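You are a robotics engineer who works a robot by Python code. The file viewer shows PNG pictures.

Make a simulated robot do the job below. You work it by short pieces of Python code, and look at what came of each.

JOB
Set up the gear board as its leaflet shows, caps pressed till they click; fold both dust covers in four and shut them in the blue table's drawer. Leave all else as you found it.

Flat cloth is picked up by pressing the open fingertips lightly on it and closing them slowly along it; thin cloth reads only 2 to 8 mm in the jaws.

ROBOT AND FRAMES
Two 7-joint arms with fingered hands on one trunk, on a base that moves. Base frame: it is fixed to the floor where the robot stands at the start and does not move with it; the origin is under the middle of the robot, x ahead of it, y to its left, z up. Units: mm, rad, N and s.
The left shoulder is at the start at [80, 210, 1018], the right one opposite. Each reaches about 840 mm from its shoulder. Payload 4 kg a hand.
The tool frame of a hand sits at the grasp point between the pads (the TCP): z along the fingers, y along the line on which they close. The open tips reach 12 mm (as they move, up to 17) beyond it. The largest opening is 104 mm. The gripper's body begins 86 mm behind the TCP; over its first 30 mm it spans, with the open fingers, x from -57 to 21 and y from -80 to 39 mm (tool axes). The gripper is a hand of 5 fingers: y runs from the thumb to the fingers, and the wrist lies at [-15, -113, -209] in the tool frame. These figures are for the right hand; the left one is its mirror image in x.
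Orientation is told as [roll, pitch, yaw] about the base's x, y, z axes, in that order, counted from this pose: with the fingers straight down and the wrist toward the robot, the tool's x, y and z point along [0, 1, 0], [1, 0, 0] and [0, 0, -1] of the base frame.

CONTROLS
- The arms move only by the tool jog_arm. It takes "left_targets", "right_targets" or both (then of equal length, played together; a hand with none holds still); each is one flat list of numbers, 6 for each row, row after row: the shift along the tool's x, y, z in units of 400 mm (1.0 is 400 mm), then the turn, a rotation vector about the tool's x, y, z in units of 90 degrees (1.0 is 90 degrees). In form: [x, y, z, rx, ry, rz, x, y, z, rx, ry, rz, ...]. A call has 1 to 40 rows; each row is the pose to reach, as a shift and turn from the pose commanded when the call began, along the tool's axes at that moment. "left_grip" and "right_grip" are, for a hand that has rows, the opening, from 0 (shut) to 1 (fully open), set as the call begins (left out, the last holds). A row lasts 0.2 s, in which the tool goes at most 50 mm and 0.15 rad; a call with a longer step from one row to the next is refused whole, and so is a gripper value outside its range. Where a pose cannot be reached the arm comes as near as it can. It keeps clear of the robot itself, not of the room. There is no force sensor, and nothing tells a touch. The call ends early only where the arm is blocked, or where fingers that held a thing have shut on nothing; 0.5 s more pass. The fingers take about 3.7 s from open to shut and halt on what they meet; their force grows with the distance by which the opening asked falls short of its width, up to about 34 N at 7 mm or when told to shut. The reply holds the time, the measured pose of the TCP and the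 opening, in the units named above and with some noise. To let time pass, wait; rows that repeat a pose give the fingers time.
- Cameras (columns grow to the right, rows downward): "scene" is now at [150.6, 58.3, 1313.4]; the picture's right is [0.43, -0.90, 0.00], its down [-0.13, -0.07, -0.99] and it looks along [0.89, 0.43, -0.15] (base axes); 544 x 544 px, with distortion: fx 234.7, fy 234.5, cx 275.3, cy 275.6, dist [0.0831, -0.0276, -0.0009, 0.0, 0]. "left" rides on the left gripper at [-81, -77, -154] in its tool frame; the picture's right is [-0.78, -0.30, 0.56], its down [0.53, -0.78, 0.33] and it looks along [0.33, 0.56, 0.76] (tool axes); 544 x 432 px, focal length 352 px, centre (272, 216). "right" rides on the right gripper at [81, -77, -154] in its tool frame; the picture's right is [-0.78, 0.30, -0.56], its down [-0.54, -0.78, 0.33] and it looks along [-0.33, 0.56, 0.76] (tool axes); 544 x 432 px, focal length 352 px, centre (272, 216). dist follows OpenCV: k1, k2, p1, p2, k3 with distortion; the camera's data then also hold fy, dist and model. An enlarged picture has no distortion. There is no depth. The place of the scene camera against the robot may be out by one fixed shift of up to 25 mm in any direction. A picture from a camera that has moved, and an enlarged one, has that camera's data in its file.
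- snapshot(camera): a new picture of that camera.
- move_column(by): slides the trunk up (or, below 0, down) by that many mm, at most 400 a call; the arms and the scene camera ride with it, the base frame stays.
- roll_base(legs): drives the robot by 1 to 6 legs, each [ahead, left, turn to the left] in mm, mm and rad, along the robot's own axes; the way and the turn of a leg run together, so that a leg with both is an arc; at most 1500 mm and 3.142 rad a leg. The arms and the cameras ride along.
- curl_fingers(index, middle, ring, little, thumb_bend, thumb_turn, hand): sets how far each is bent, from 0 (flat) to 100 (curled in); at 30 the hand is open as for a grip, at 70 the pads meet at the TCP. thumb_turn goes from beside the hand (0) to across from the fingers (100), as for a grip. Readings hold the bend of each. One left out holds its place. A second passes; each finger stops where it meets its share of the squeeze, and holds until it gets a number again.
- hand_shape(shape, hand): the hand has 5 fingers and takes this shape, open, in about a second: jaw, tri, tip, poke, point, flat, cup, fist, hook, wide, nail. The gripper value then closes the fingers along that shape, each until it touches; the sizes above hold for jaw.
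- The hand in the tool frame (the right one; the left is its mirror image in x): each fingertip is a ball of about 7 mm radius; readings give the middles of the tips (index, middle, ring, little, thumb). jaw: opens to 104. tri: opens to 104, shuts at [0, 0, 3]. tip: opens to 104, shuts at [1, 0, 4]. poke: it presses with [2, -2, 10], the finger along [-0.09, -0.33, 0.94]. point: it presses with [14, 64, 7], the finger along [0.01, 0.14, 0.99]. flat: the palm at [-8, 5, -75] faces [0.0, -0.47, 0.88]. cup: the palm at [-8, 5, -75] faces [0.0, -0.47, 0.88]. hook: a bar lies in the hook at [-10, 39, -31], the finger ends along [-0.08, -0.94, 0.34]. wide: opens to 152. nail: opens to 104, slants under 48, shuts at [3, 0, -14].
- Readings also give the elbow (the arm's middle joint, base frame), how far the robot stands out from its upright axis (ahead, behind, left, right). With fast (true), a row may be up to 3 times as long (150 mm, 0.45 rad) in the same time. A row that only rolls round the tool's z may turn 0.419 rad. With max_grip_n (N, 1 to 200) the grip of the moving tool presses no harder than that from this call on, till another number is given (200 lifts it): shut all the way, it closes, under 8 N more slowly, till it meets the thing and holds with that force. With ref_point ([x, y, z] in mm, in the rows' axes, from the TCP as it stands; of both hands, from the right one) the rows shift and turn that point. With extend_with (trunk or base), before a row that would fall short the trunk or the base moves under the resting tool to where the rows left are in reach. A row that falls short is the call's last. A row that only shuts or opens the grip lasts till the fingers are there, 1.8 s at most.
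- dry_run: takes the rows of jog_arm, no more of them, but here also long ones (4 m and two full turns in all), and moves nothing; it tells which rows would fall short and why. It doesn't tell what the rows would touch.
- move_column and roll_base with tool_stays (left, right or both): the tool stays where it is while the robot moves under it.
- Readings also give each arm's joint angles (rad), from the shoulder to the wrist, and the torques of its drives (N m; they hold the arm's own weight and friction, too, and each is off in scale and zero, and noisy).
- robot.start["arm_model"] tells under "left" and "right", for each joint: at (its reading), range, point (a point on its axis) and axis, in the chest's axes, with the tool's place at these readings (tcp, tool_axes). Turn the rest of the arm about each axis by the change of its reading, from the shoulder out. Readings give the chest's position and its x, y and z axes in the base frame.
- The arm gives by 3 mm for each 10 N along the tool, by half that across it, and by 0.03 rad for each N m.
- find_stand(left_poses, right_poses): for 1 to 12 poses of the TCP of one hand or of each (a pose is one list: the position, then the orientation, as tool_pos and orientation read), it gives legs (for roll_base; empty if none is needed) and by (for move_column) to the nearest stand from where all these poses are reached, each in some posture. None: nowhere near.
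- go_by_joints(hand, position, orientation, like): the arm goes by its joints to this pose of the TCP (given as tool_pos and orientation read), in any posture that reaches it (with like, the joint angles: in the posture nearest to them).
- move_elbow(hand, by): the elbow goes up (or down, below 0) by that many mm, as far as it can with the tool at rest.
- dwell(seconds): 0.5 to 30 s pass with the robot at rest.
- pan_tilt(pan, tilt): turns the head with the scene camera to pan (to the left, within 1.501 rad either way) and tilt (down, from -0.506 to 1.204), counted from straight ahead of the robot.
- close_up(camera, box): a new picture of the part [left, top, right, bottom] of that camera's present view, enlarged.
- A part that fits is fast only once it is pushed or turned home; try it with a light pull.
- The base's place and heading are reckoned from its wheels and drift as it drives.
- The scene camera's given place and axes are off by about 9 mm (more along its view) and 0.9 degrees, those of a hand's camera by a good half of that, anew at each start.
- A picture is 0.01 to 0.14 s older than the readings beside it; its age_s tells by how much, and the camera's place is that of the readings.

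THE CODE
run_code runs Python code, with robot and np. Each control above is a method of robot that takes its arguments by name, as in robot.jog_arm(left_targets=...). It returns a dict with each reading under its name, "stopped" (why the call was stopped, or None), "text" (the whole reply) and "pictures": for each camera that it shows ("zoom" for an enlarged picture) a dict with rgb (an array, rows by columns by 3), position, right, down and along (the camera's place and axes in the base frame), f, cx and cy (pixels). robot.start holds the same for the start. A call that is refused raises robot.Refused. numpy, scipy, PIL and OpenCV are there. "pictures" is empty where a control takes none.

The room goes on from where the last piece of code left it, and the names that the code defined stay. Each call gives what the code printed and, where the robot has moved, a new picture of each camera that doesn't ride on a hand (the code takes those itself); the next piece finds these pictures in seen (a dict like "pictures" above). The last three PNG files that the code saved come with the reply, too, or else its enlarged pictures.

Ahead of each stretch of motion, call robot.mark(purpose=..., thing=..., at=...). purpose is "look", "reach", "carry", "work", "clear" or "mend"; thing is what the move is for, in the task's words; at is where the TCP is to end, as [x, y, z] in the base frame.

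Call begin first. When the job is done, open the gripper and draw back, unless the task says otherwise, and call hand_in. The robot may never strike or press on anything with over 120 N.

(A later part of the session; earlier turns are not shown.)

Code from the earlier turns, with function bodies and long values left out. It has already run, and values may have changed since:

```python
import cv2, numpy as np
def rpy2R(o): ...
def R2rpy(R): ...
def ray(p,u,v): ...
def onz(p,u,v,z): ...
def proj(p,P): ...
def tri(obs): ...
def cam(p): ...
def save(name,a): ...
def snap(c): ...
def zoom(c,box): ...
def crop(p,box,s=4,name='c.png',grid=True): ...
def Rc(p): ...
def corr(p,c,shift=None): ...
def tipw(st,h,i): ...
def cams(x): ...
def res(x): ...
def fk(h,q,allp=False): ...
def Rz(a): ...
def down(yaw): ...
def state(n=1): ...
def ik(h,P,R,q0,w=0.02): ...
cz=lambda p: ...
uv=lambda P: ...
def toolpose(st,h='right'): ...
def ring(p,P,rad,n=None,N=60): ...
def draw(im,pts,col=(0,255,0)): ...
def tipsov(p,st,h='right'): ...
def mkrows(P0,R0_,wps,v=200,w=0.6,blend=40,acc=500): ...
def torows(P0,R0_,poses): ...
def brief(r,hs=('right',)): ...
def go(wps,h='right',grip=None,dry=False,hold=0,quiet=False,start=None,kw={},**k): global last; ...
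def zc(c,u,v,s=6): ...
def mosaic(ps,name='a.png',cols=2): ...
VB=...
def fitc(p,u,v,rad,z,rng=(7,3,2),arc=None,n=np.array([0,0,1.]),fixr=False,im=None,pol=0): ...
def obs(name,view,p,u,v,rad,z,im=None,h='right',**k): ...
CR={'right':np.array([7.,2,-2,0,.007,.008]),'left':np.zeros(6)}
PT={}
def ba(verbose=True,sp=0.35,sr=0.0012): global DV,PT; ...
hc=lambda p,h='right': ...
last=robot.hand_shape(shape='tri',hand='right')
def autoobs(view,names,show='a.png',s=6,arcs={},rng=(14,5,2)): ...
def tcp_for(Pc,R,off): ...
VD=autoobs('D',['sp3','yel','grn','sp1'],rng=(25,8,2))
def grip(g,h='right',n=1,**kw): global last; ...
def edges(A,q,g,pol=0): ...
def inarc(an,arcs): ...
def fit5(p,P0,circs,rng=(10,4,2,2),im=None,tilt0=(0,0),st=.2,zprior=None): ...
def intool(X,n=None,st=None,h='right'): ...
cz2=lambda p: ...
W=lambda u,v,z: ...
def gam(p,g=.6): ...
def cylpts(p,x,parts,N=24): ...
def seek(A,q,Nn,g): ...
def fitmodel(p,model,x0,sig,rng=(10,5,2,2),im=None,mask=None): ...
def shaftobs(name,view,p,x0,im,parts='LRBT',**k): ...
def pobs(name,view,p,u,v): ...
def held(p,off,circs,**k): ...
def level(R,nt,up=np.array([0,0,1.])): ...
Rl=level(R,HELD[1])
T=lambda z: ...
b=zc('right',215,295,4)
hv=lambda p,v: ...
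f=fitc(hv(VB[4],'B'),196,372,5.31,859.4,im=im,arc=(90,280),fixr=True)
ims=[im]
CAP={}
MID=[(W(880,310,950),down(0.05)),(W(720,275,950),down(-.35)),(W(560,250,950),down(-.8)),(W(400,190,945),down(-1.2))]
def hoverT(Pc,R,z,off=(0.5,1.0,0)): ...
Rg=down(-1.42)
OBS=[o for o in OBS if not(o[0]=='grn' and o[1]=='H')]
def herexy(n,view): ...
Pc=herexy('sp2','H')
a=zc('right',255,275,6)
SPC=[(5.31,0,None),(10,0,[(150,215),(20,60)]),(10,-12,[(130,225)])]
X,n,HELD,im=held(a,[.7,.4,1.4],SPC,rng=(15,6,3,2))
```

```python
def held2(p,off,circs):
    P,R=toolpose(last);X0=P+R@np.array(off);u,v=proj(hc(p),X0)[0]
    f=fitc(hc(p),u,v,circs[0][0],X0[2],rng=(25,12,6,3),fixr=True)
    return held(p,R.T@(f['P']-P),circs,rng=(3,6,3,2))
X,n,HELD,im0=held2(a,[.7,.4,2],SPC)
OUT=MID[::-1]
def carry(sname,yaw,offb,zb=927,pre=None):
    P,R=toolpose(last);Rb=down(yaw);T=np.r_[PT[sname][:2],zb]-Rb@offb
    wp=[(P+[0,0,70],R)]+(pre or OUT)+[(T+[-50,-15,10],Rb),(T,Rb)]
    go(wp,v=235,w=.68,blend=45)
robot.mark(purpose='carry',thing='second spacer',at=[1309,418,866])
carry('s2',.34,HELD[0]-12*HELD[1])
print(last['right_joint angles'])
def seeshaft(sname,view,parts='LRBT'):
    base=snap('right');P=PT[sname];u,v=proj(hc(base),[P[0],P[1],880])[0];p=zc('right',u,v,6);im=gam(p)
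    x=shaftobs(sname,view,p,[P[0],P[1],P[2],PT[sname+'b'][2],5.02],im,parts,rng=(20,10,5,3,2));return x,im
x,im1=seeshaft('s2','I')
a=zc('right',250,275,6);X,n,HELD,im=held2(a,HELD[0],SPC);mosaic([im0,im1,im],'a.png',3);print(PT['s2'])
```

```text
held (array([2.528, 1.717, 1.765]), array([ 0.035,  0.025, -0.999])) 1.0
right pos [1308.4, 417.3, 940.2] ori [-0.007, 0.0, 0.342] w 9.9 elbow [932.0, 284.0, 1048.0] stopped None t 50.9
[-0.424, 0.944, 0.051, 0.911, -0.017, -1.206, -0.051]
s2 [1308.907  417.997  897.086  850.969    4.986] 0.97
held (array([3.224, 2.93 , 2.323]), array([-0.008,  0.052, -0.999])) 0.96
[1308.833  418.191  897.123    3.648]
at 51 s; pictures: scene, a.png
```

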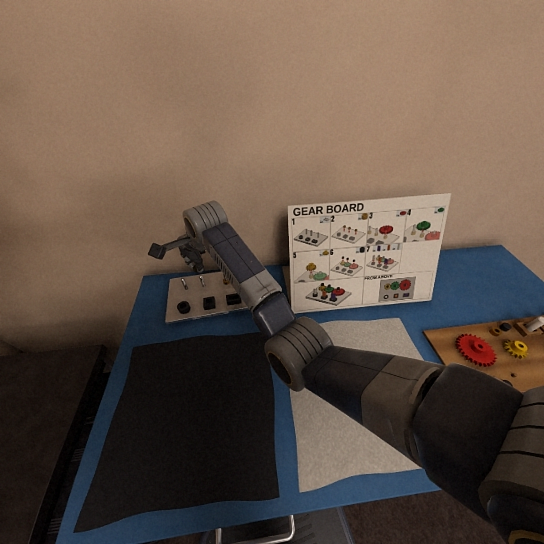

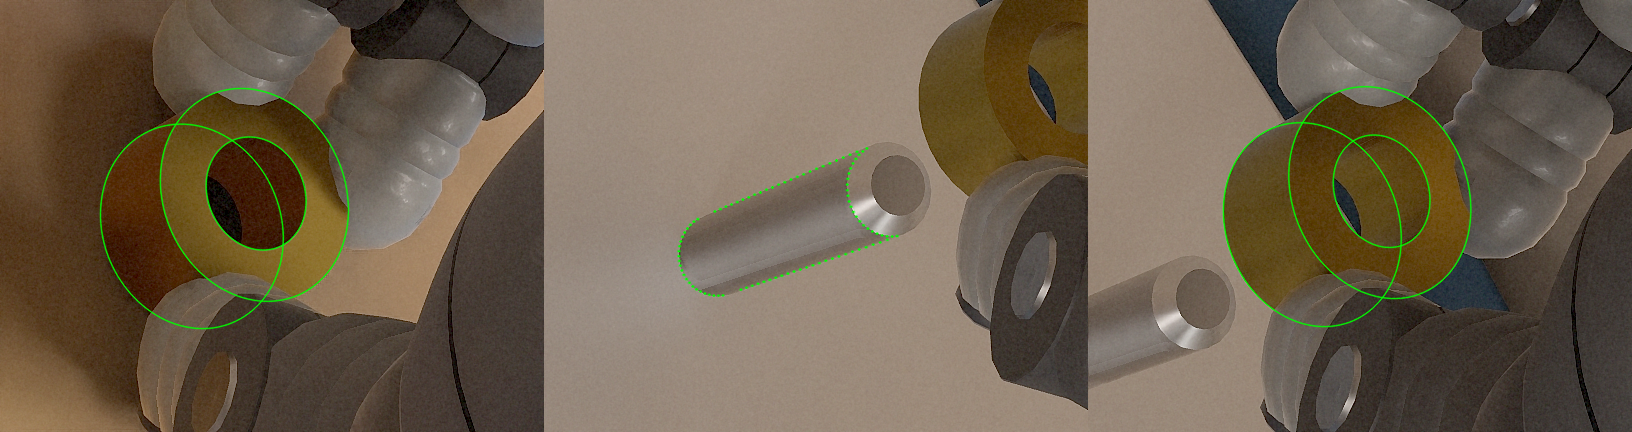

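```python
def slide(sxy,offb,nt,zend,Rbase=None,z1=906,v=65):
    P,R=toolpose(last);Rl=level(R if Rbase is None else Rbase,nt)
    T=lambda z:np.r_[sxy,z]-Rl@offb
    go([(T(z1),Rl),(T(zend),Rl)],v=v,blend=4,acc=200);print('aim',T(zend),R2rpy(Rl),last['right_joint torques']);return T,Rl
T,Rl=slide(x[:2],HELD[0]-12*HELD[1],HELD[1],854)
a=zc('right',255,275,4);save('a.png',gam(a))
```

```text
right pos [1306.8, 413.8, 868.3] ori [-0.005, -0.052, 0.342] w 9.7 elbow [908.0, 274.0, 1020.0] stopped None t 52.8
aim [1307.111  413.955  868.193] [-0.008 -0.052  0.342] [0.24, 13.47, -0.73, 6.6, 0.04, 0.95, 0.05]
at 53 s; pictures: scene, a.png
```

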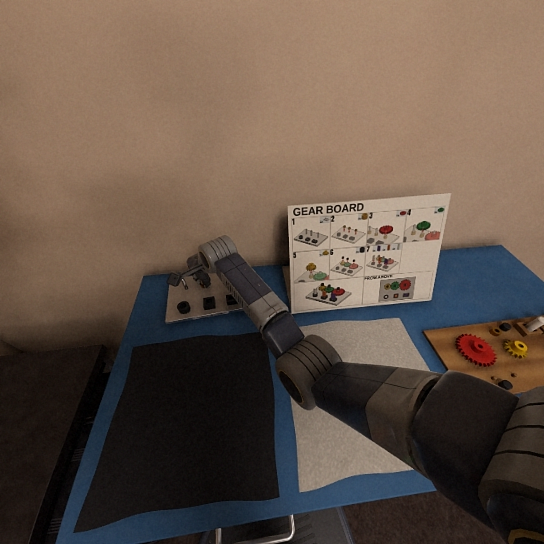

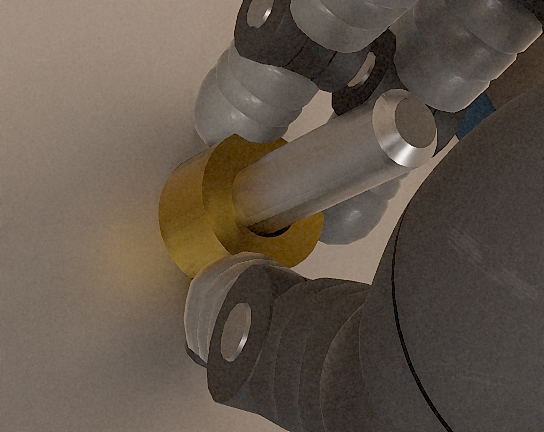

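```python
robot.mark(purpose='clear',thing='second spacer',at=list(T(925)))
grip(0.26)
Rg=down(-0.58)
robot.mark(purpose='reach',thing='third spacer',at=list(hoverT(PT['sp3'],Rg,862)))
P,R=toolpose(last)
MID3=[(W(880,320,950),down(0.05)),(W(720,275,950),down(-.3)),(W(560,250,950),down(-.5)),(W(400,240,945),down(-.58))]
go([(P+[0,0,85],R)]+MID3+[(hoverT(PT['sp3'],Rg,935),Rg),(hoverT(PT['sp3'],Rg,900),Rg)],v=235,w=.68,blend=35)
print(last['right_joint angles'],last['right_fingertips'])
VJ=autoobs('J',['sp3'],show='b.png',rng=(30,8,2),s=4);stJ=last
R6=snap('right');save('a.png',R6['rgb'])
print(herexy('sp3','J'),PT['sp3'])
```

```text
right pos [1306.8, 413.8, 868.5] ori [-0.005, -0.052, 0.342] w 27.3 elbow [908.0, 274.0, 1020.0] stopped None t 54.3
[[9.2, 21.2, 4.0], [-7.9, 20.1, 4.1], [-25.1, -7.2, -56.3], [-36.7, -8.4, -64.2], [-1.4, -20.8, 2.5]]
right pos [868.7, -267.0, 898.3] ori [0.004, 0.0, -0.585] w 26.4 elbow [830.0, 58.0, 1006.0] stopped None t 59.9
[0.897, 0.723, 0.775, 1.337, 0.093, -1.587, -1.094] [[9.0, 19.8, 4.1], [-7.9, 20.1, 4.1], [-24.7, -6.8, -54.1], [-35.7, -9.2, -61.4], [-1.4, -20.8, 2.5]]
sp3 J [271.974 204.743] 5.33 0.97
[ 872.974 -267.5    859.189] [ 871.087 -267.443  859.189    5.314]
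at 60 s; pictures: scene, b.png, a.png
```

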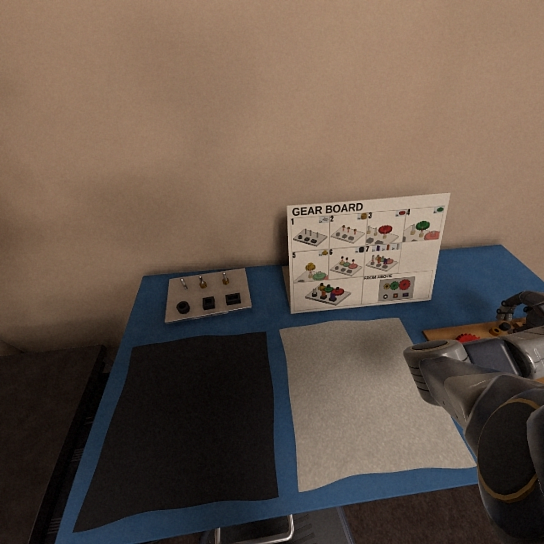

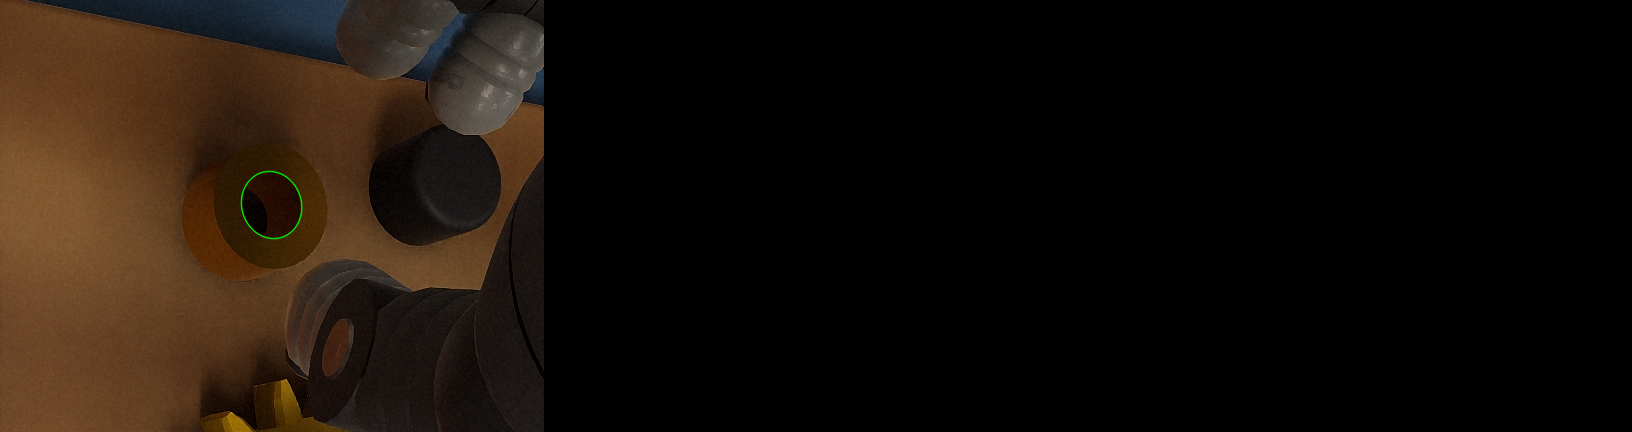

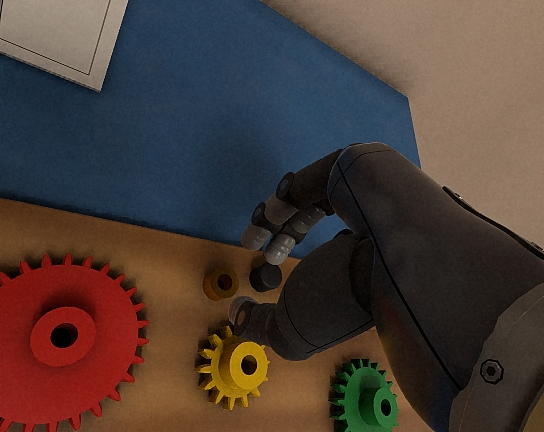

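```python
VJ.update(autoobs('J',['red','yel','grn'],show='b.png',rng=(30,8,2),s=5))
ba();print(herexy('sp3','J'))
```

```text
red J [267.323 195.856] 5.34 1.0
yel J [270.84  198.503] 5.33 1.0
grn J [269.076 309.813] 5.34 1.0
cost 11.9 cam [ 6.555  1.71  -8.253] [ 1.248 11.41   6.566] sd [0.524 0.428 0.933] [1.41  1.785 2.165]
grn [ 770.77 -369.34  873.61    5.31] [0.6 1.  1.1]
k2BL [1246.91  428.52  871.65    3.  ] [0.7 0.5 1.5]
k2BR [1241.66  398.05  871.66    3.  ] [0.7 0.5 1.5]
k2FL [1216.34  433.68  871.66    3.  ] [0.7 0.5 1.5]
k2FLb [1216.38  433.82  853.62    3.06] [0.7 0.6 1.6]
k2FRb [1211.23  403.23  853.61    3.06] [0.7 0.5 1.5]
k3BL [1233.57  365.26  871.67    3.  ] [0.7 0.6 1.5]
k3BR [1226.48  323.89  871.67    3.  ] [0.7 0.7 1.5]
k3FLb [1207.99  369.69  853.6     3.06] [0.7 0.6 1.5]
k3FRb [1200.89  328.24  853.62    3.06] [0.7 0.7 1.6]
red [ 854.83 -176.03  873.64    5.31] [0.4 0.6 1.1]
s1 [1315.48  469.7   899.81    3.65] [1.  0.6 1.4]
s1b [1315.51  469.77  853.64    3.06] [1.  0.6 1.6]
s2 [1306.74  418.82  899.82    3.65] [0.9 0.5 1.4]
s2b [1306.83  418.91  853.64    3.06] [0.9 0.5 1.6]
s3 [1295.02  350.22  899.8     3.65] [0.9 0.6 1.4]
s3b [1295.12  350.29  853.62    3.06] [0.9 0.6 1.6]
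sp1 [ 757.28 -218.64  861.64    5.32] [0.5 0.7 1.1]
sp2 [ 758.93 -278.85  861.64    5.32] [0.5 0.8 1.1]
sp3 [ 871.96 -265.59  861.6     5.31] [0.4 0.7 1.1]
yel [ 822.12 -266.27  873.65    5.31] [0.4 0.7 1.1]
{'A': [0.0, -0.0, -0.0, 0.0, 0.2, -0.1], 'B': [0.0, -0.0, -0.0, 0.0, 0.1, 0.6], 'C': [-0.0, 0.1, -0.1, -0.1, 0.1, -0.3], 'D': [-0.1, -0.2, 0.1, 0.3, -0.0, -0.2], 'E': [0.1, 0.1, 0.1, -0.6, 0.6, 0.1], 'G': [-0.1, -0.1, -0.1, 0.1, -0.2, 0.0], 'H': [-0.0, 0.0, -0.1, 0.0, -0.3, 0.1], 'I': [-0.1, -0.1, -0.0, 0.2, -0.3, 0.1], 'J': [0.0, 0.2, 0.1, -0.2, -0.1, -0.2]}
[ 872.221 -265.589  861.597]
at 60 s; pictures: b.png
```

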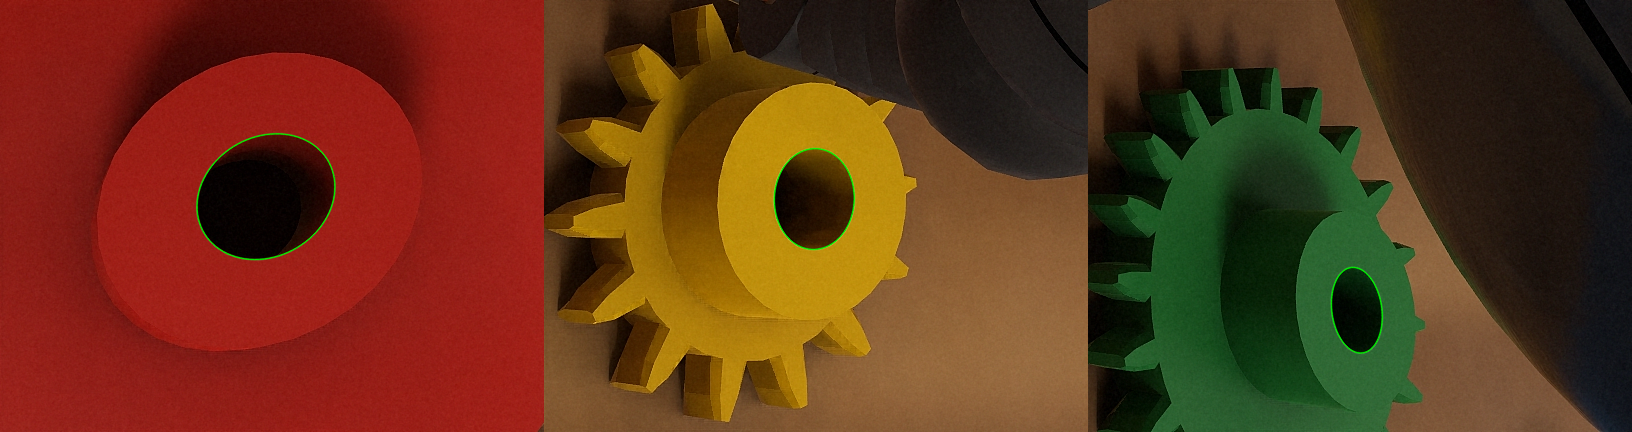

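```python
ZTRAY=849.6;ZB=853.6
Pc=herexy('sp3','J')
go([(hoverT(Pc,Rg,880,(-.2,.8,0)),Rg),(hoverT(Pc,Rg,861.8,(-.2,.8,0)),Rg)],v=80,acc=300,blend=5)
print(last['right_joint torques'],last['right_fingertips'])
b=zc('right',262,280,4)
if last['right_tool_pos'][2]<863.5:
    grip(0,max_grip_n=8)
    a=zc('right',255,275,6);X,n,HELD,im=held2(a,[0,.4,.4],SPC);mosaic([gam(b),im],'a.png')
else: save('a.png',gam(b))
```

```text
right pos [872.3, -264.3, 862.4] ori [-0.002, 0.002, -0.578] w 26.4 elbow [828.0, 70.0, 998.0] stopped None t 61.2
[0.23, 10.45, -2.56, 4.81, 0.56, 0.29, 0.03] [[9.0, 19.8, 4.1], [-7.9, 20.1, 4.1], [-24.7, -6.8, -54.1], [-35.7, -9.2, -61.4], [-1.4, -20.8, 2.5]]
right pos [872.2, -264.1, 862.3] ori [-0.003, 0.002, -0.578] w 12.1 elbow [828.0, 71.0, 996.9] stopped None t 62.7
[[8.3, 8.3, 3.3], [-8.8, 14.0, 4.5], [-25.4, -6.9, -60.2], [-35.7, -7.5, -66.5], [0.6, -14.5, 3.5]]
held (array([-2.1  ,  4.02 ,  5.347]), array([-0.064, -0.102, -0.993])) 0.77
at 63 s; pictures: scene, a.png
```

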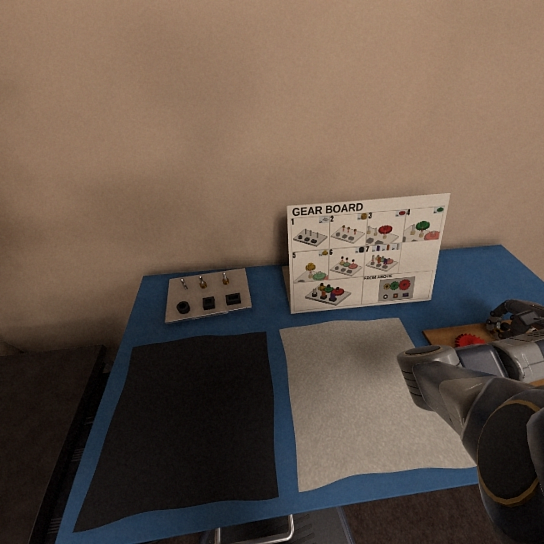

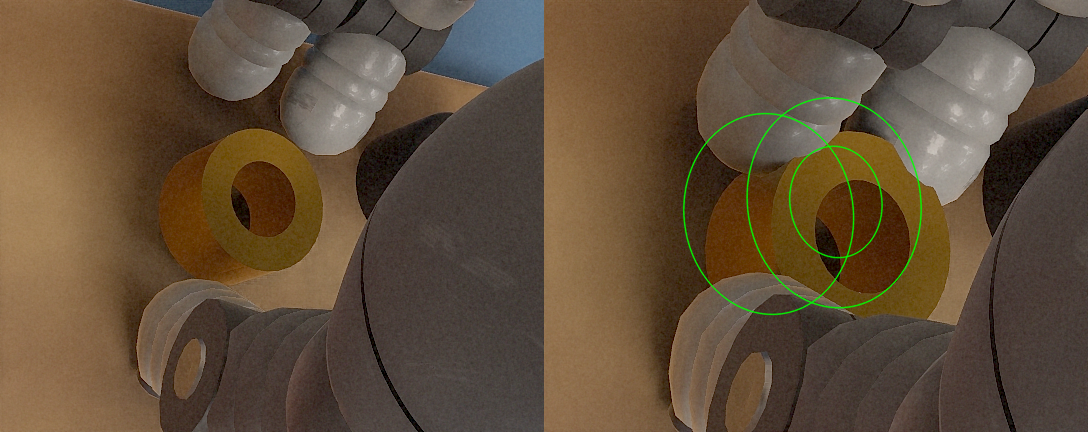

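```python
def heldpx(p,u,v,zt,circs):
    P,R=toolpose(last);f=fitc(hc(p),u,v,circs[0][0],P[2]-zt,rng=(10,6,3),fixr=True)
    return held(p,R.T@(f['P']-P),circs,rng=(3,6,3,2))
X,n,HELD,im0=heldpx(a,318,236,.5,SPC)
grip(0.12,max_grip_n=200)
a=zc('right',255,275,6);X,n,HELD,im=held2(a,HELD[0],SPC);mosaic([im0,im],'a.png')
```

```text
held (array([-3.268, -0.417, -0.095]), array([-0.011,  0.004, -1.   ])) 0.98
right pos [872.2, -264.4, 862.5] ori [-0.003, 0.002, -0.578] w 13.2 elbow [828.0, 71.0, 998.0] stopped None t 63.4
[[8.2, 9.2, 3.1], [-8.8, 14.0, 4.5], [-24.5, -6.7, -59.7], [-36.2, -7.2, -66.9], [0.2, -17.0, 3.2]]
held (array([-3.207, -0.971,  0.133]), array([-0.008, -0.   , -1.   ])) 0.99
at 63 s; pictures: scene, a.png
```

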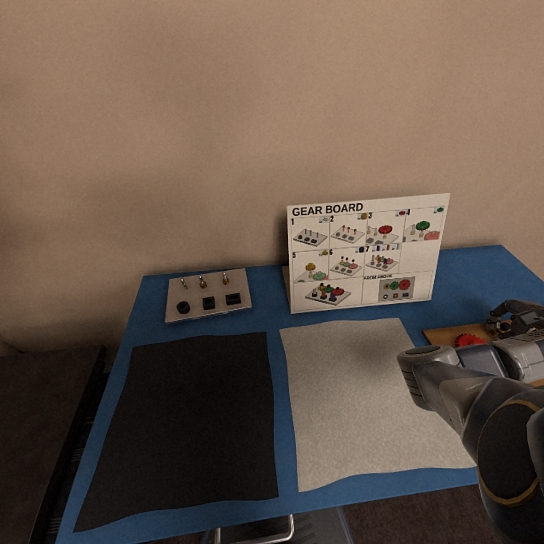

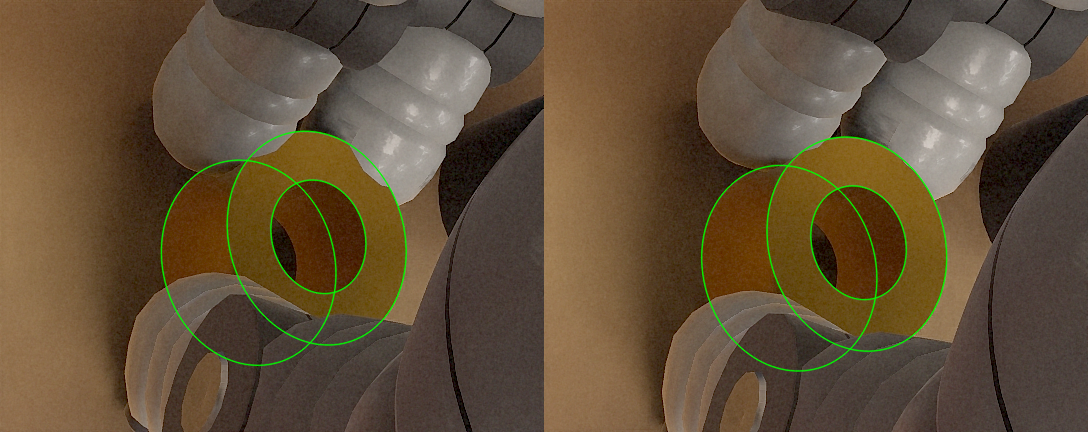

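```python
grip(0,max_grip_n=5)
robot.mark(purpose='carry',thing='third spacer',at=[1315,470,866])
P,R=toolpose(last);go([(P+[0,0,45],R)],v=150)
print(last['right_fingertips'])
a=zc('right',255,275,6);X,n,HELD,im=held2(a,HELD[0],SPC);save('a.png',im)
Rb=down(.41)
print(go(MID3[::-1]+[(np.r_[PT['s1'][:2],940],Rb),(np.r_[PT['s1'][:2]+[0,3],866],Rb)],dry=True,v=240,w=.7))
```

```text
right pos [872.1, -264.2, 862.2] ori [-0.003, 0.002, -0.578] w 13.4 elbow [828.0, 71.0, 998.0] stopped None t 64.1
[[8.3, 10.5, 3.0], [-9.3, 13.7, 4.3], [-24.8, -6.9, -60.4], [-35.7, -8.2, -66.6], [0.6, -15.0, 2.2]]
right pos [871.9, -264.1, 907.1] ori [-0.002, 0.002, -0.578] w 13.2 elbow [834.0, 58.1, 1008.0] stopped None t 65.1
[[8.3, 10.5, 3.0], [-7.9, 14.4, 4.1], [-24.9, -6.5, -61.0], [-35.7, -7.1, -66.5], [0.6, -15.0, 2.2]]
held (array([-3.382, -0.133,  0.098]), array([-0.012,  0.003, -1.   ])) 0.96
every row is in reach
right fingertips at the last pose, as now bent (base frame): [[1321.0, 484.0, 863.0], [1331.0, 471.0, 862.0], [1319.0, 447.0, 927.0], [1322.0, 437.0, 933.0], [1301.0, 468.0, 863.0]]
at 65 s; pictures: scene, a.png
```

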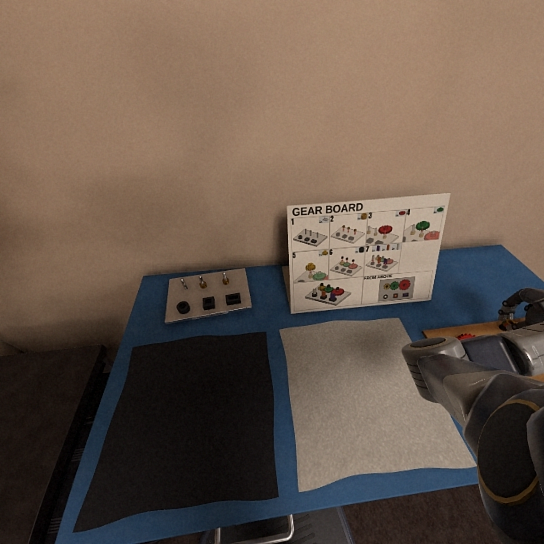

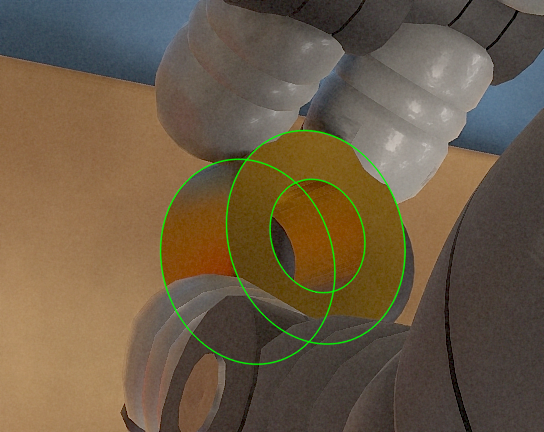

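```python
P,R=toolpose(last);offb=HELD[0]-12*HELD[1];T=np.r_[PT['s1'][:2],930]-Rb@offb
go([(P+[0,15,35],R)]+MID3[::-1]+[(T+[-50,-25,10],Rb),(T,Rb)],v=235,w=.68,blend=45)
print(last['right_joint angles'])
x,im1=seeshaft('s1','K')
a=zc('right',250,278,6);X,n,HELD,im=held2(a,HELD[0],SPC);mosaic([im1,im],'a.png');print(PT['s1'])
```

```text
right pos [1313.6, 472.8, 941.8] ori [-0.003, 0.0, 0.407] w 10.1 elbow [942.0, 308.0, 1072.0] stopped None t 70.7
[-0.503, 1.042, 0.058, 0.733, -0.033, -1.127, -0.035]
s1 [1315.27   468.7    899.811  853.642    4.99 ] 0.98
held (array([-4.038,  0.349,  0.873]), array([-0.059,  0.01 , -0.998])) 0.99
[1315.477  469.698  899.807    3.648]
at 71 s; pictures: scene, a.png
```

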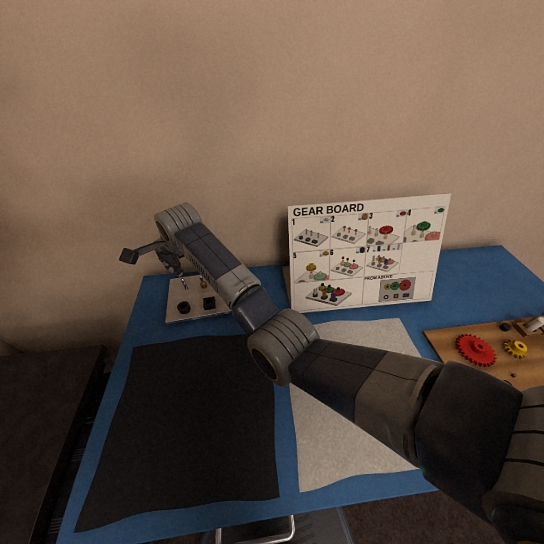

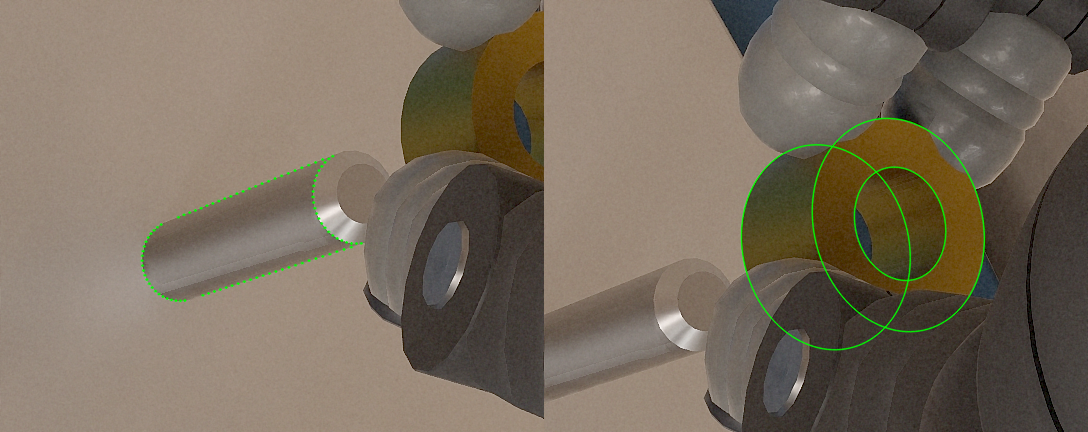

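```python
T,Rl=slide(x[:2],HELD[0]-12*HELD[1],HELD[1],855.5,z1=908)
a=zc('right',255,275,4);save('a.png',gam(a))
```

```text
right pos [1313.1, 472.6, 868.0] ori [-0.059, -0.012, 0.415] w 9.0 elbow [929.0, 304.0, 1054.0] stopped None t 72.8
aim [1313.327  472.308  868.131] [-0.059 -0.01   0.407] [0.06, 14.61, -0.8, 7.17, -0.16, 0.73, 0.04]
at 73 s; pictures: scene, a.png
```

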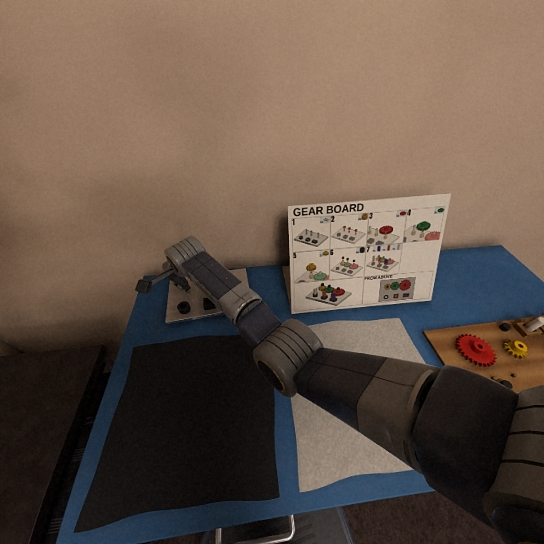

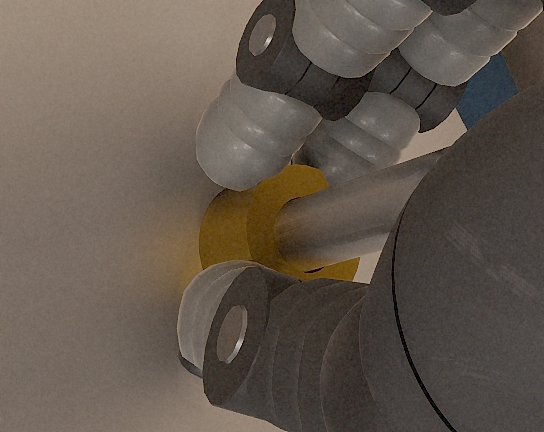

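```python
robot.mark(purpose='clear',thing='third spacer',at=list(T(935)))
grip(0.32)
Rg=down(-1.2)
robot.mark(purpose='reach',thing='red gear',at=list(hoverT(PT['red'],Rg,873)))
P,R=toolpose(last)
MID=[(W(890,330,950),down(0.1)),(W(720,275,950),down(-.35)),(W(560,250,950),down(-.8))]
go([(P+[0,0,85],R)]+MID+[(hoverT(PT['red'],Rg,945),Rg),(hoverT(PT['red'],Rg,912),Rg)],v=235,w=.68,blend=35)
VL=autoobs('L',['red'],show='b.png',rng=(30,8,2),s=3);stL=last
print(herexy('red','L'),PT['red'])
a=zc('scene',207,295,6);save('a.png',gam(a))
```

```text
right pos [1313.1, 472.4, 868.0] ori [-0.059, -0.012, 0.415] w 31.9 elbow [929.0, 304.0, 1054.0] stopped None t 74.2
[[9.3, 22.9, 3.8], [-8.0, 24.1, 4.5], [-25.0, -6.9, -56.6], [-36.1, -9.3, -62.0], [-0.7, -24.5, 2.8]]
right pos [851.5, -173.9, 912.2] ori [-0.003, 0.002, -1.204] w 31.7 elbow [799.0, 176.0, 954.0] stopped None t 79.7
red L [273.161 216.646] 5.3 1.0
[ 854.632 -175.894  873.639] [ 854.833 -176.032  873.639    5.315]
at 80 s; pictures: scene, b.png, a.png
```

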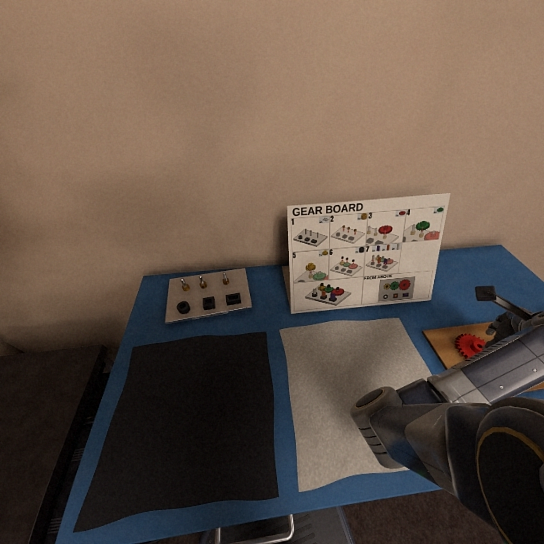

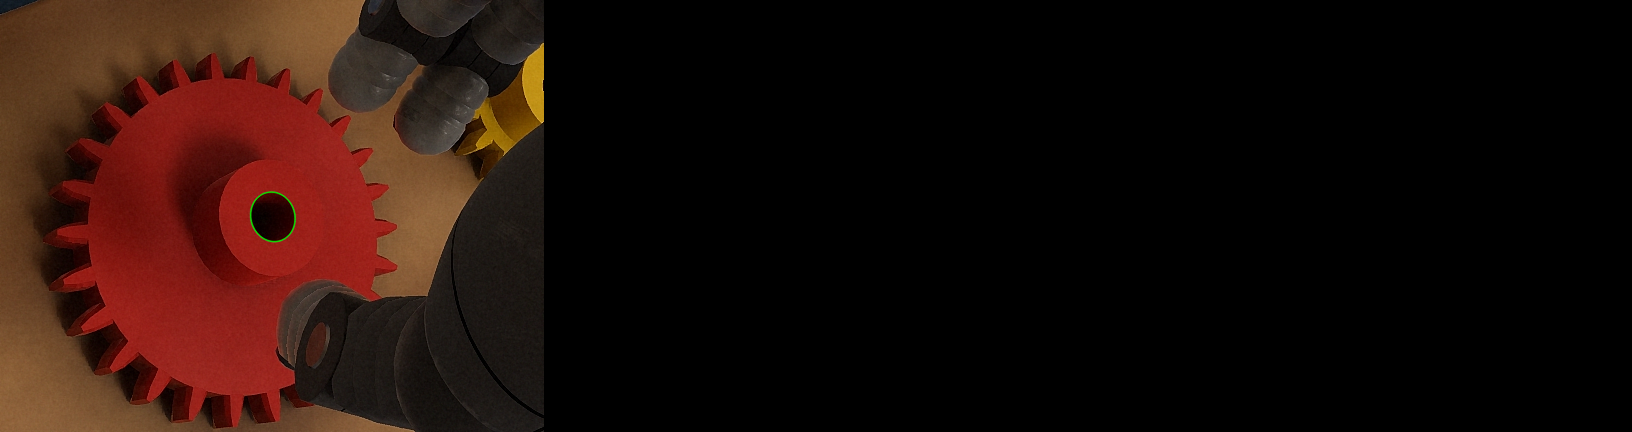

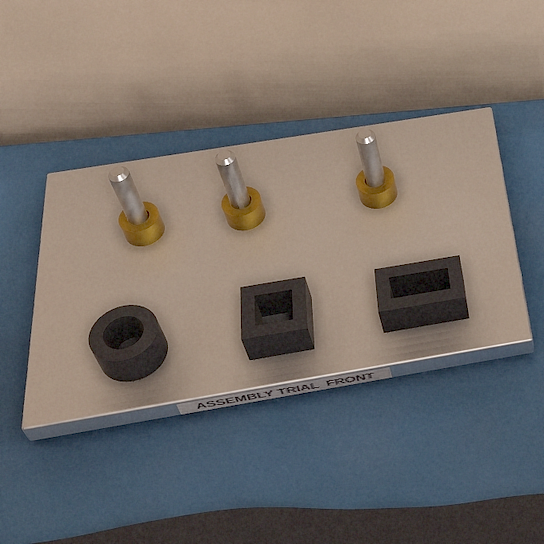

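```python
p=VL['red'];q=hc(p);Pc=herexy('red','L');im=gam(p)
def circ(q,X,r,a0=0,a1=360,N=80):
    a=np.radians(np.linspace(a0,a1,N));qq=proj(q,np.c_[X[0]+r*np.cos(a),X[1]+r*np.sin(a),X[2]+0*a]);T=np.gradient(qq,axis=0);Nn=np.c_[T[:,1],-T[:,0]];return qq,Nn/np.linalg.norm(Nn,axis=1)[:,None]
print(fitmodel(q,lambda x:circ(q,[Pc[0],Pc[1],x[0]],x[1],N=200),[859.6,35.3],[10,10],im=im,rng=(6,3,2)))
print(fitmodel(q,lambda x:circ(q,[Pc[0],Pc[1],x[0]],x[1]),[873.6,12],[.01,10],im=im,rng=(6,3,2)))
save('b.png',im)
go([(hoverT(Pc,Rg,890,(.8,.8,0)),Rg),(hoverT(Pc,Rg,872.8,(.8,.8,0)),Rg)],v=90,acc=300,blend=5,grip=.35)
print(last['right_joint torques'],last['right_fingertips'])
b=zc('right',262,280,4);save('a.png',gam(b))
```

```text
(array([859.562,  35.257]), 0.9)
(array([873.6  ,  12.501]), 0.99)
right pos [854.5, -175.4, 872.9] ori [0.002, -0.002, -1.204] w 35.0 elbow [775.0, 193.0, 946.0] stopped None t 80.9
[-0.46, 4.24, -1.77, 6.19, 0.3, 0.86, 0.08] [[9.1, 24.6, 3.8], [-8.6, 24.3, 4.2], [-25.0, -6.9, -56.6], [-35.7, -8.4, -61.9], [-0.1, -26.6, 3.5]]
at 81 s; pictures: scene, b.png, a.png
```

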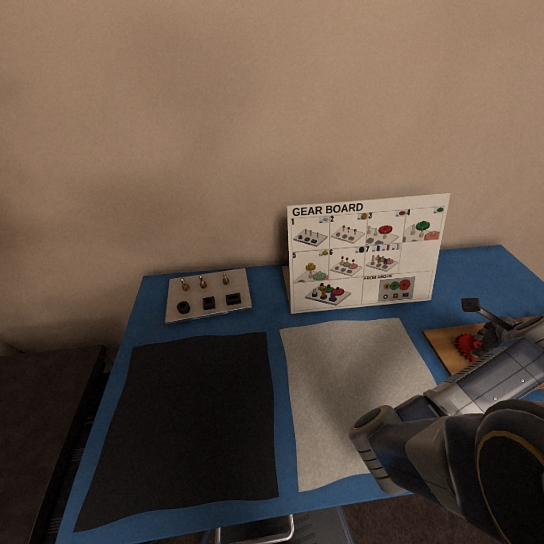

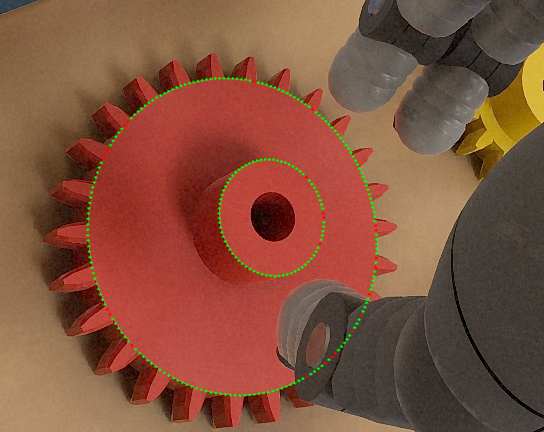

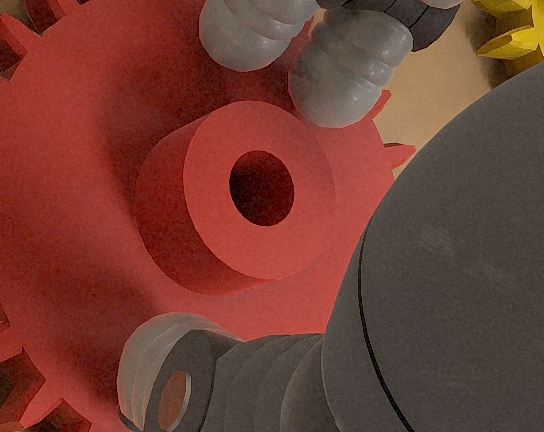

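```python
grip(0,max_grip_n=10)
robot.mark(purpose='carry',thing='red gear',at=[1295,350,889])
P,R=toolpose(last);go([(P+[0,0,45],R)],v=150)
print(last['right_fingertips'])
GC=lambda rr:[(5.31,0,None),(12.5,0,[(140,230)]),(rr,-14,[(110,280)])]
a=zc('right',232,275,3);X,n,HELD,im=held2(a,[.8,.5,-.8],GC(35.25));save('a.png',im)
```

```text
right pos [854.5, -174.9, 872.5] ori [0.002, -0.002, -1.204] w 18.0 elbow [774.0, 193.0, 946.0] stopped None t 82.4
[[8.8, 14.2, 4.6], [-8.7, 16.8, 3.9], [-25.2, -6.3, -61.0], [-35.6, -7.2, -67.2], [-0.3, -17.8, 2.8]]
right pos [854.1, -175.2, 917.8] ori [0.002, -0.004, -1.204] w 17.6 elbow [802.0, 172.0, 955.0] stopped None t 83.4
[[8.8, 14.2, 4.6], [-8.9, 15.0, 4.8], [-25.2, -4.8, -63.5], [-37.1, -5.8, -69.5], [0.2, -17.0, 2.5]]
held (array([-0.498, -0.069, -1.42 ]), array([-0.006,  0.006, -1.   ])) 0.96
at 83 s; pictures: scene, a.png
```

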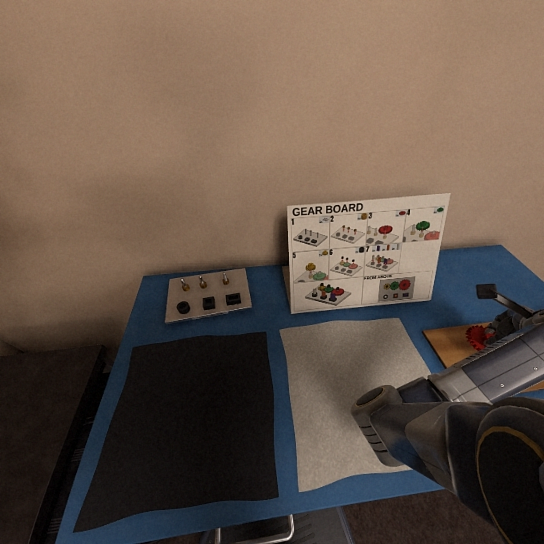

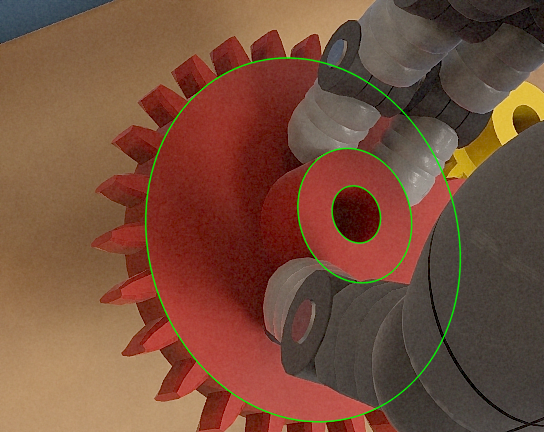

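```python
ba(False)
P,R=toolpose(last);Rb=down(.24);offb=HELD[0]-24*HELD[1];T=np.r_[PT['s3'][:2],920]-Rb@offb
go([(P+[0,10,35],R)]+[(p+[0,0,5],r) for p,r in MID[::-1]]+[(T+[-50,-15,10],Rb),(T,Rb)],v=235,w=.68,blend=45)
def seetop(sname,zb=876):
    base=snap('right');P=PT[sname];u,v=proj(hc(base),[P[0],P[1],890])[0];p=zc('right',u,v,6);im=gam(p);q=hc(p)
    x,ok=fitmodel(q,lambda x:cylpts(q,x,'LRT'),[P[0],P[1],P[2],zb,5.0],[20,20,.001,.001,.1],im=im,rng=(16,8,4,2,2));print(sname,x,ok,'shift',x[:2]-P[:2]);return x[:2]-P[:2],im
d1,i1=seetop('s1');d2,i2=seetop('s2')
a=zc('right',232,275,3);X,n,HELD,im=held2(a,HELD[0],GC(35.25));mosaic([i1,i2,im],'a.png',3)
for s in ('s1','s2','s3'):print(PT[s])
```

```text
right pos [1292.8, 352.4, 943.0] ori [0.005, -0.002, 0.244] w 17.6 elbow [914.0, 270.0, 1025.0] stopped None t 88.2
s1 [1315.346  468.621  900.605  876.       5.003] 0.97 shift [ 0.445 -0.706]
s2 [1306.722  418.001  900.553  876.       4.988] 0.96 shift [ 0.454 -0.684]
held (array([-0.329,  0.842, -1.604]), array([-0.006,  0.013, -1.   ])) 0.98
[1314.901  469.327  900.605    3.648]
[1306.268  418.686  900.553    3.648]
[1294.58   350.315  900.556    3.648]
at 88 s; pictures: scene, a.png
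```

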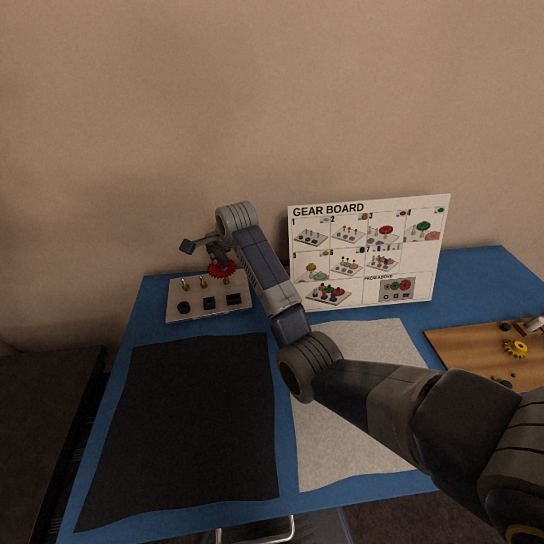

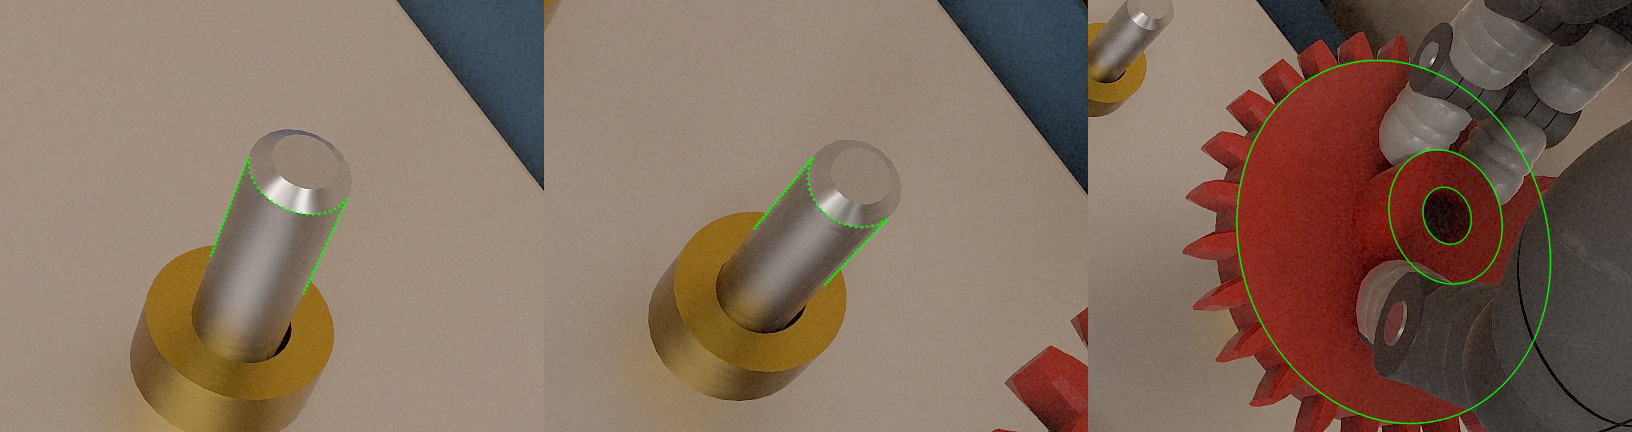

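```python
ZB=PT['s3b'][2];print(ZB)
T,Rl=slide(PT['s3'][:2]+d2,HELD[0]-24*HELD[1],HELD[1],ZB+12.4,z1=908,v=55)
a=zc('right',232,275,3);save('a.png',gam(a))
```

```text
854.557205358253
right pos [1293.6, 349.9, 890.6] ori [-0.007, -0.014, 0.244] w 17.6 elbow [897.0, 264.0, 1009.0] stopped None t 89.9
aim [1294.16   349.742  889.34 ] [-0.006 -0.013  0.244] [0.77, 11.78, -0.99, 6.62, -0.07, 0.6, 0.0]
at 90 s; pictures: scene, a.png
```

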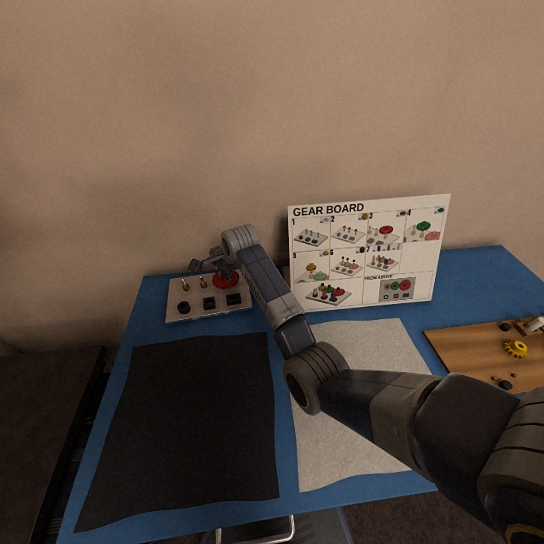

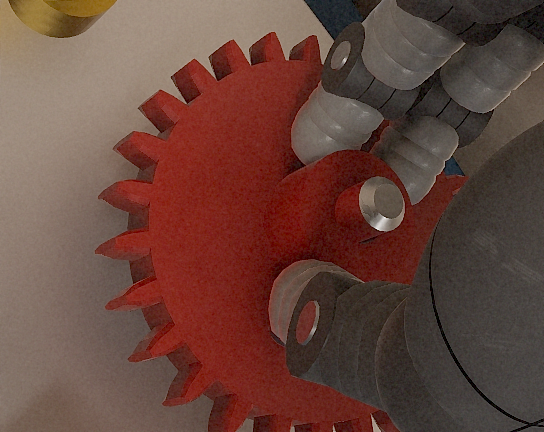

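```python
robot.mark(purpose='clear',thing='red gear',at=list(T(930)))
grip(0.35)
def rectify(q,C,half,z=None,s=8,R=np.eye(3)):
    g=(np.arange(int(2*half*s))+.5)/s-half;X,Y=np.meshgrid(g,g)
    Pw=np.array(C)+np.c_[-Y.ravel(),-X.ravel(),0*X.ravel()]@R.T
    u=proj(q,Pw).astype(np.float32)-.5
    return cv2.remap(q['rgb'],u[:,0].reshape(X.shape),u[:,1].reshape(X.shape),cv2.INTER_LINEAR)
def polar(q,C,r0,r1,a0,a1,n=np.array([0,0,1.]),s=8,da=.1):
    A,Rr=np.meshgrid(np.radians(np.arange(a0,a1,da)),np.arange(r1,r0,-1/s))
    M=level(np.eye(3),n).T
    Pw=np.array(C)+np.c_[(Rr*np.cos(A)).ravel(),(Rr*np.sin(A)).ravel(),0*A.ravel()]@M.T
    u=proj(q,Pw).astype(np.float32)-.5
    return cv2.remap(q['rgb'],u[:,0].reshape(A.shape),u[:,1].reshape(A.shape),cv2.INTER_LINEAR)
def ticks(im,a0,a1,da=.1,marks=()):
    im=np.vstack([gam(im),np.zeros((22,im.shape[1],3),np.uint8)])
    for a in range(int(np.ceil(a0/10)*10),int(a1),10):
        X=int((a-a0)/da);cv2.line(im,(X,im.shape[0]-22),(X,im.shape[0]-14),(0,255,255),1);cv2.putText(im,str(a),(X-10,im.shape[0]-2),0,.4,(0,255,255),1)
    for a in marks:
        X=int(round((a-a0)/da));cv2.line(im,(X,0),(X,im.shape[0]-22),(0,255,0),1)
    return im
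a=zc('right',225,275,3);REDP=a
P,R=toolpose(last);im=gam(a);X,n,ok=fit5(hc(a),np.r_[PT['s3'][:2]+d2,ZB+36],[(35.25,-14,[(110,280)]),(12.5,0,[(100,230)])],im=im,rng=(8,4,2));print(X,n,ok,ZB+36)
REDC=X-14*n
pl=polar(hc(a),REDC,30,46,30,170)
save('a.png',im);save('b.png',ticks(pl,30,170))
```

```text
right pos [1293.2, 349.2, 890.4] ori [-0.007, -0.014, 0.244] w 35.9 elbow [897.0, 264.0, 1009.0] stopped None t 91.4
[[8.3, 26.4, 3.3], [-8.8, 25.8, 3.8], [-24.7, -7.0, -57.7], [-36.8, -7.6, -64.0], [-0.9, -25.8, 3.5]]
[1294.645  349.928  889.758] [ 0.005 -0.004  1.   ] 0.91 890.557205358253
at 91 s; pictures: scene, a.png, b.png
```

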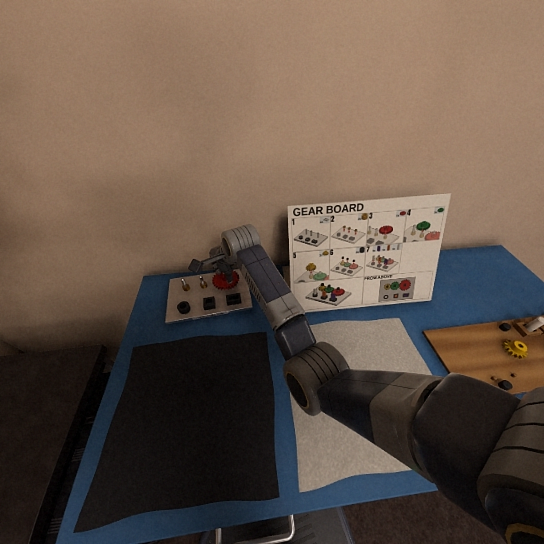

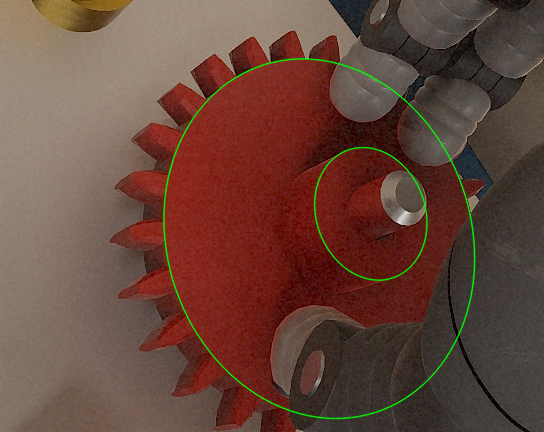

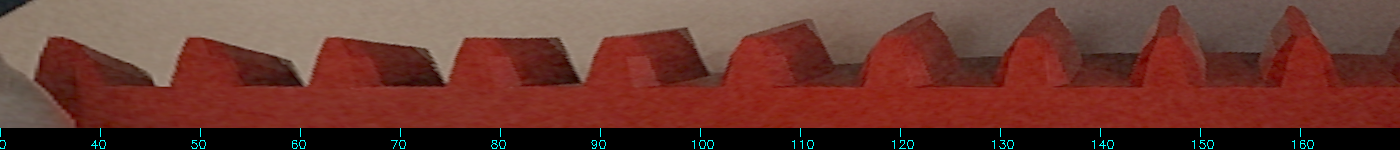

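```python
Rg=down(-1.45)
robot.mark(purpose='reach',thing='green gear',at=list(hoverT(PT['grn'],Rg,873)))
P,R=toolpose(last)
MIDF=MID+[(W(380,190,950),down(-1.25))]
go([(P+[0,0,55],R)]+MIDF+[(hoverT(PT['grn'],Rg,945),Rg),(hoverT(PT['grn'],Rg,912),Rg)],v=235,w=.68,blend=30)
VM=autoobs('M',['grn'],show='b.png',rng=(30,8,2),s=3);stM=last
Pc=herexy('grn','M');print(Pc,PT['grn'])
R7=snap('right');save('a.png',R7['rgb'])
VMp=[zc('right',*proj(hc(R7),np.array(P))[0],4) for P in ([868,-350,890],[855,-400,890],[842,-450,890],[718,-410,855])]
mosaic([gam(p) for p in VMp],'c.png')
```

```text
right pos [771.5, -368.0, 914.2] ori [-0.009, 0.0, -1.449] w 36.5 elbow [831.0, 18.0, 1038.0] stopped None t 97.4
grn M [273.447 216.208] 5.31 1.0
[ 770.308 -369.257  873.599] [ 770.769 -369.334  873.599    5.304]
at 97 s; pictures: scene, b.png, a.png, c.png
```

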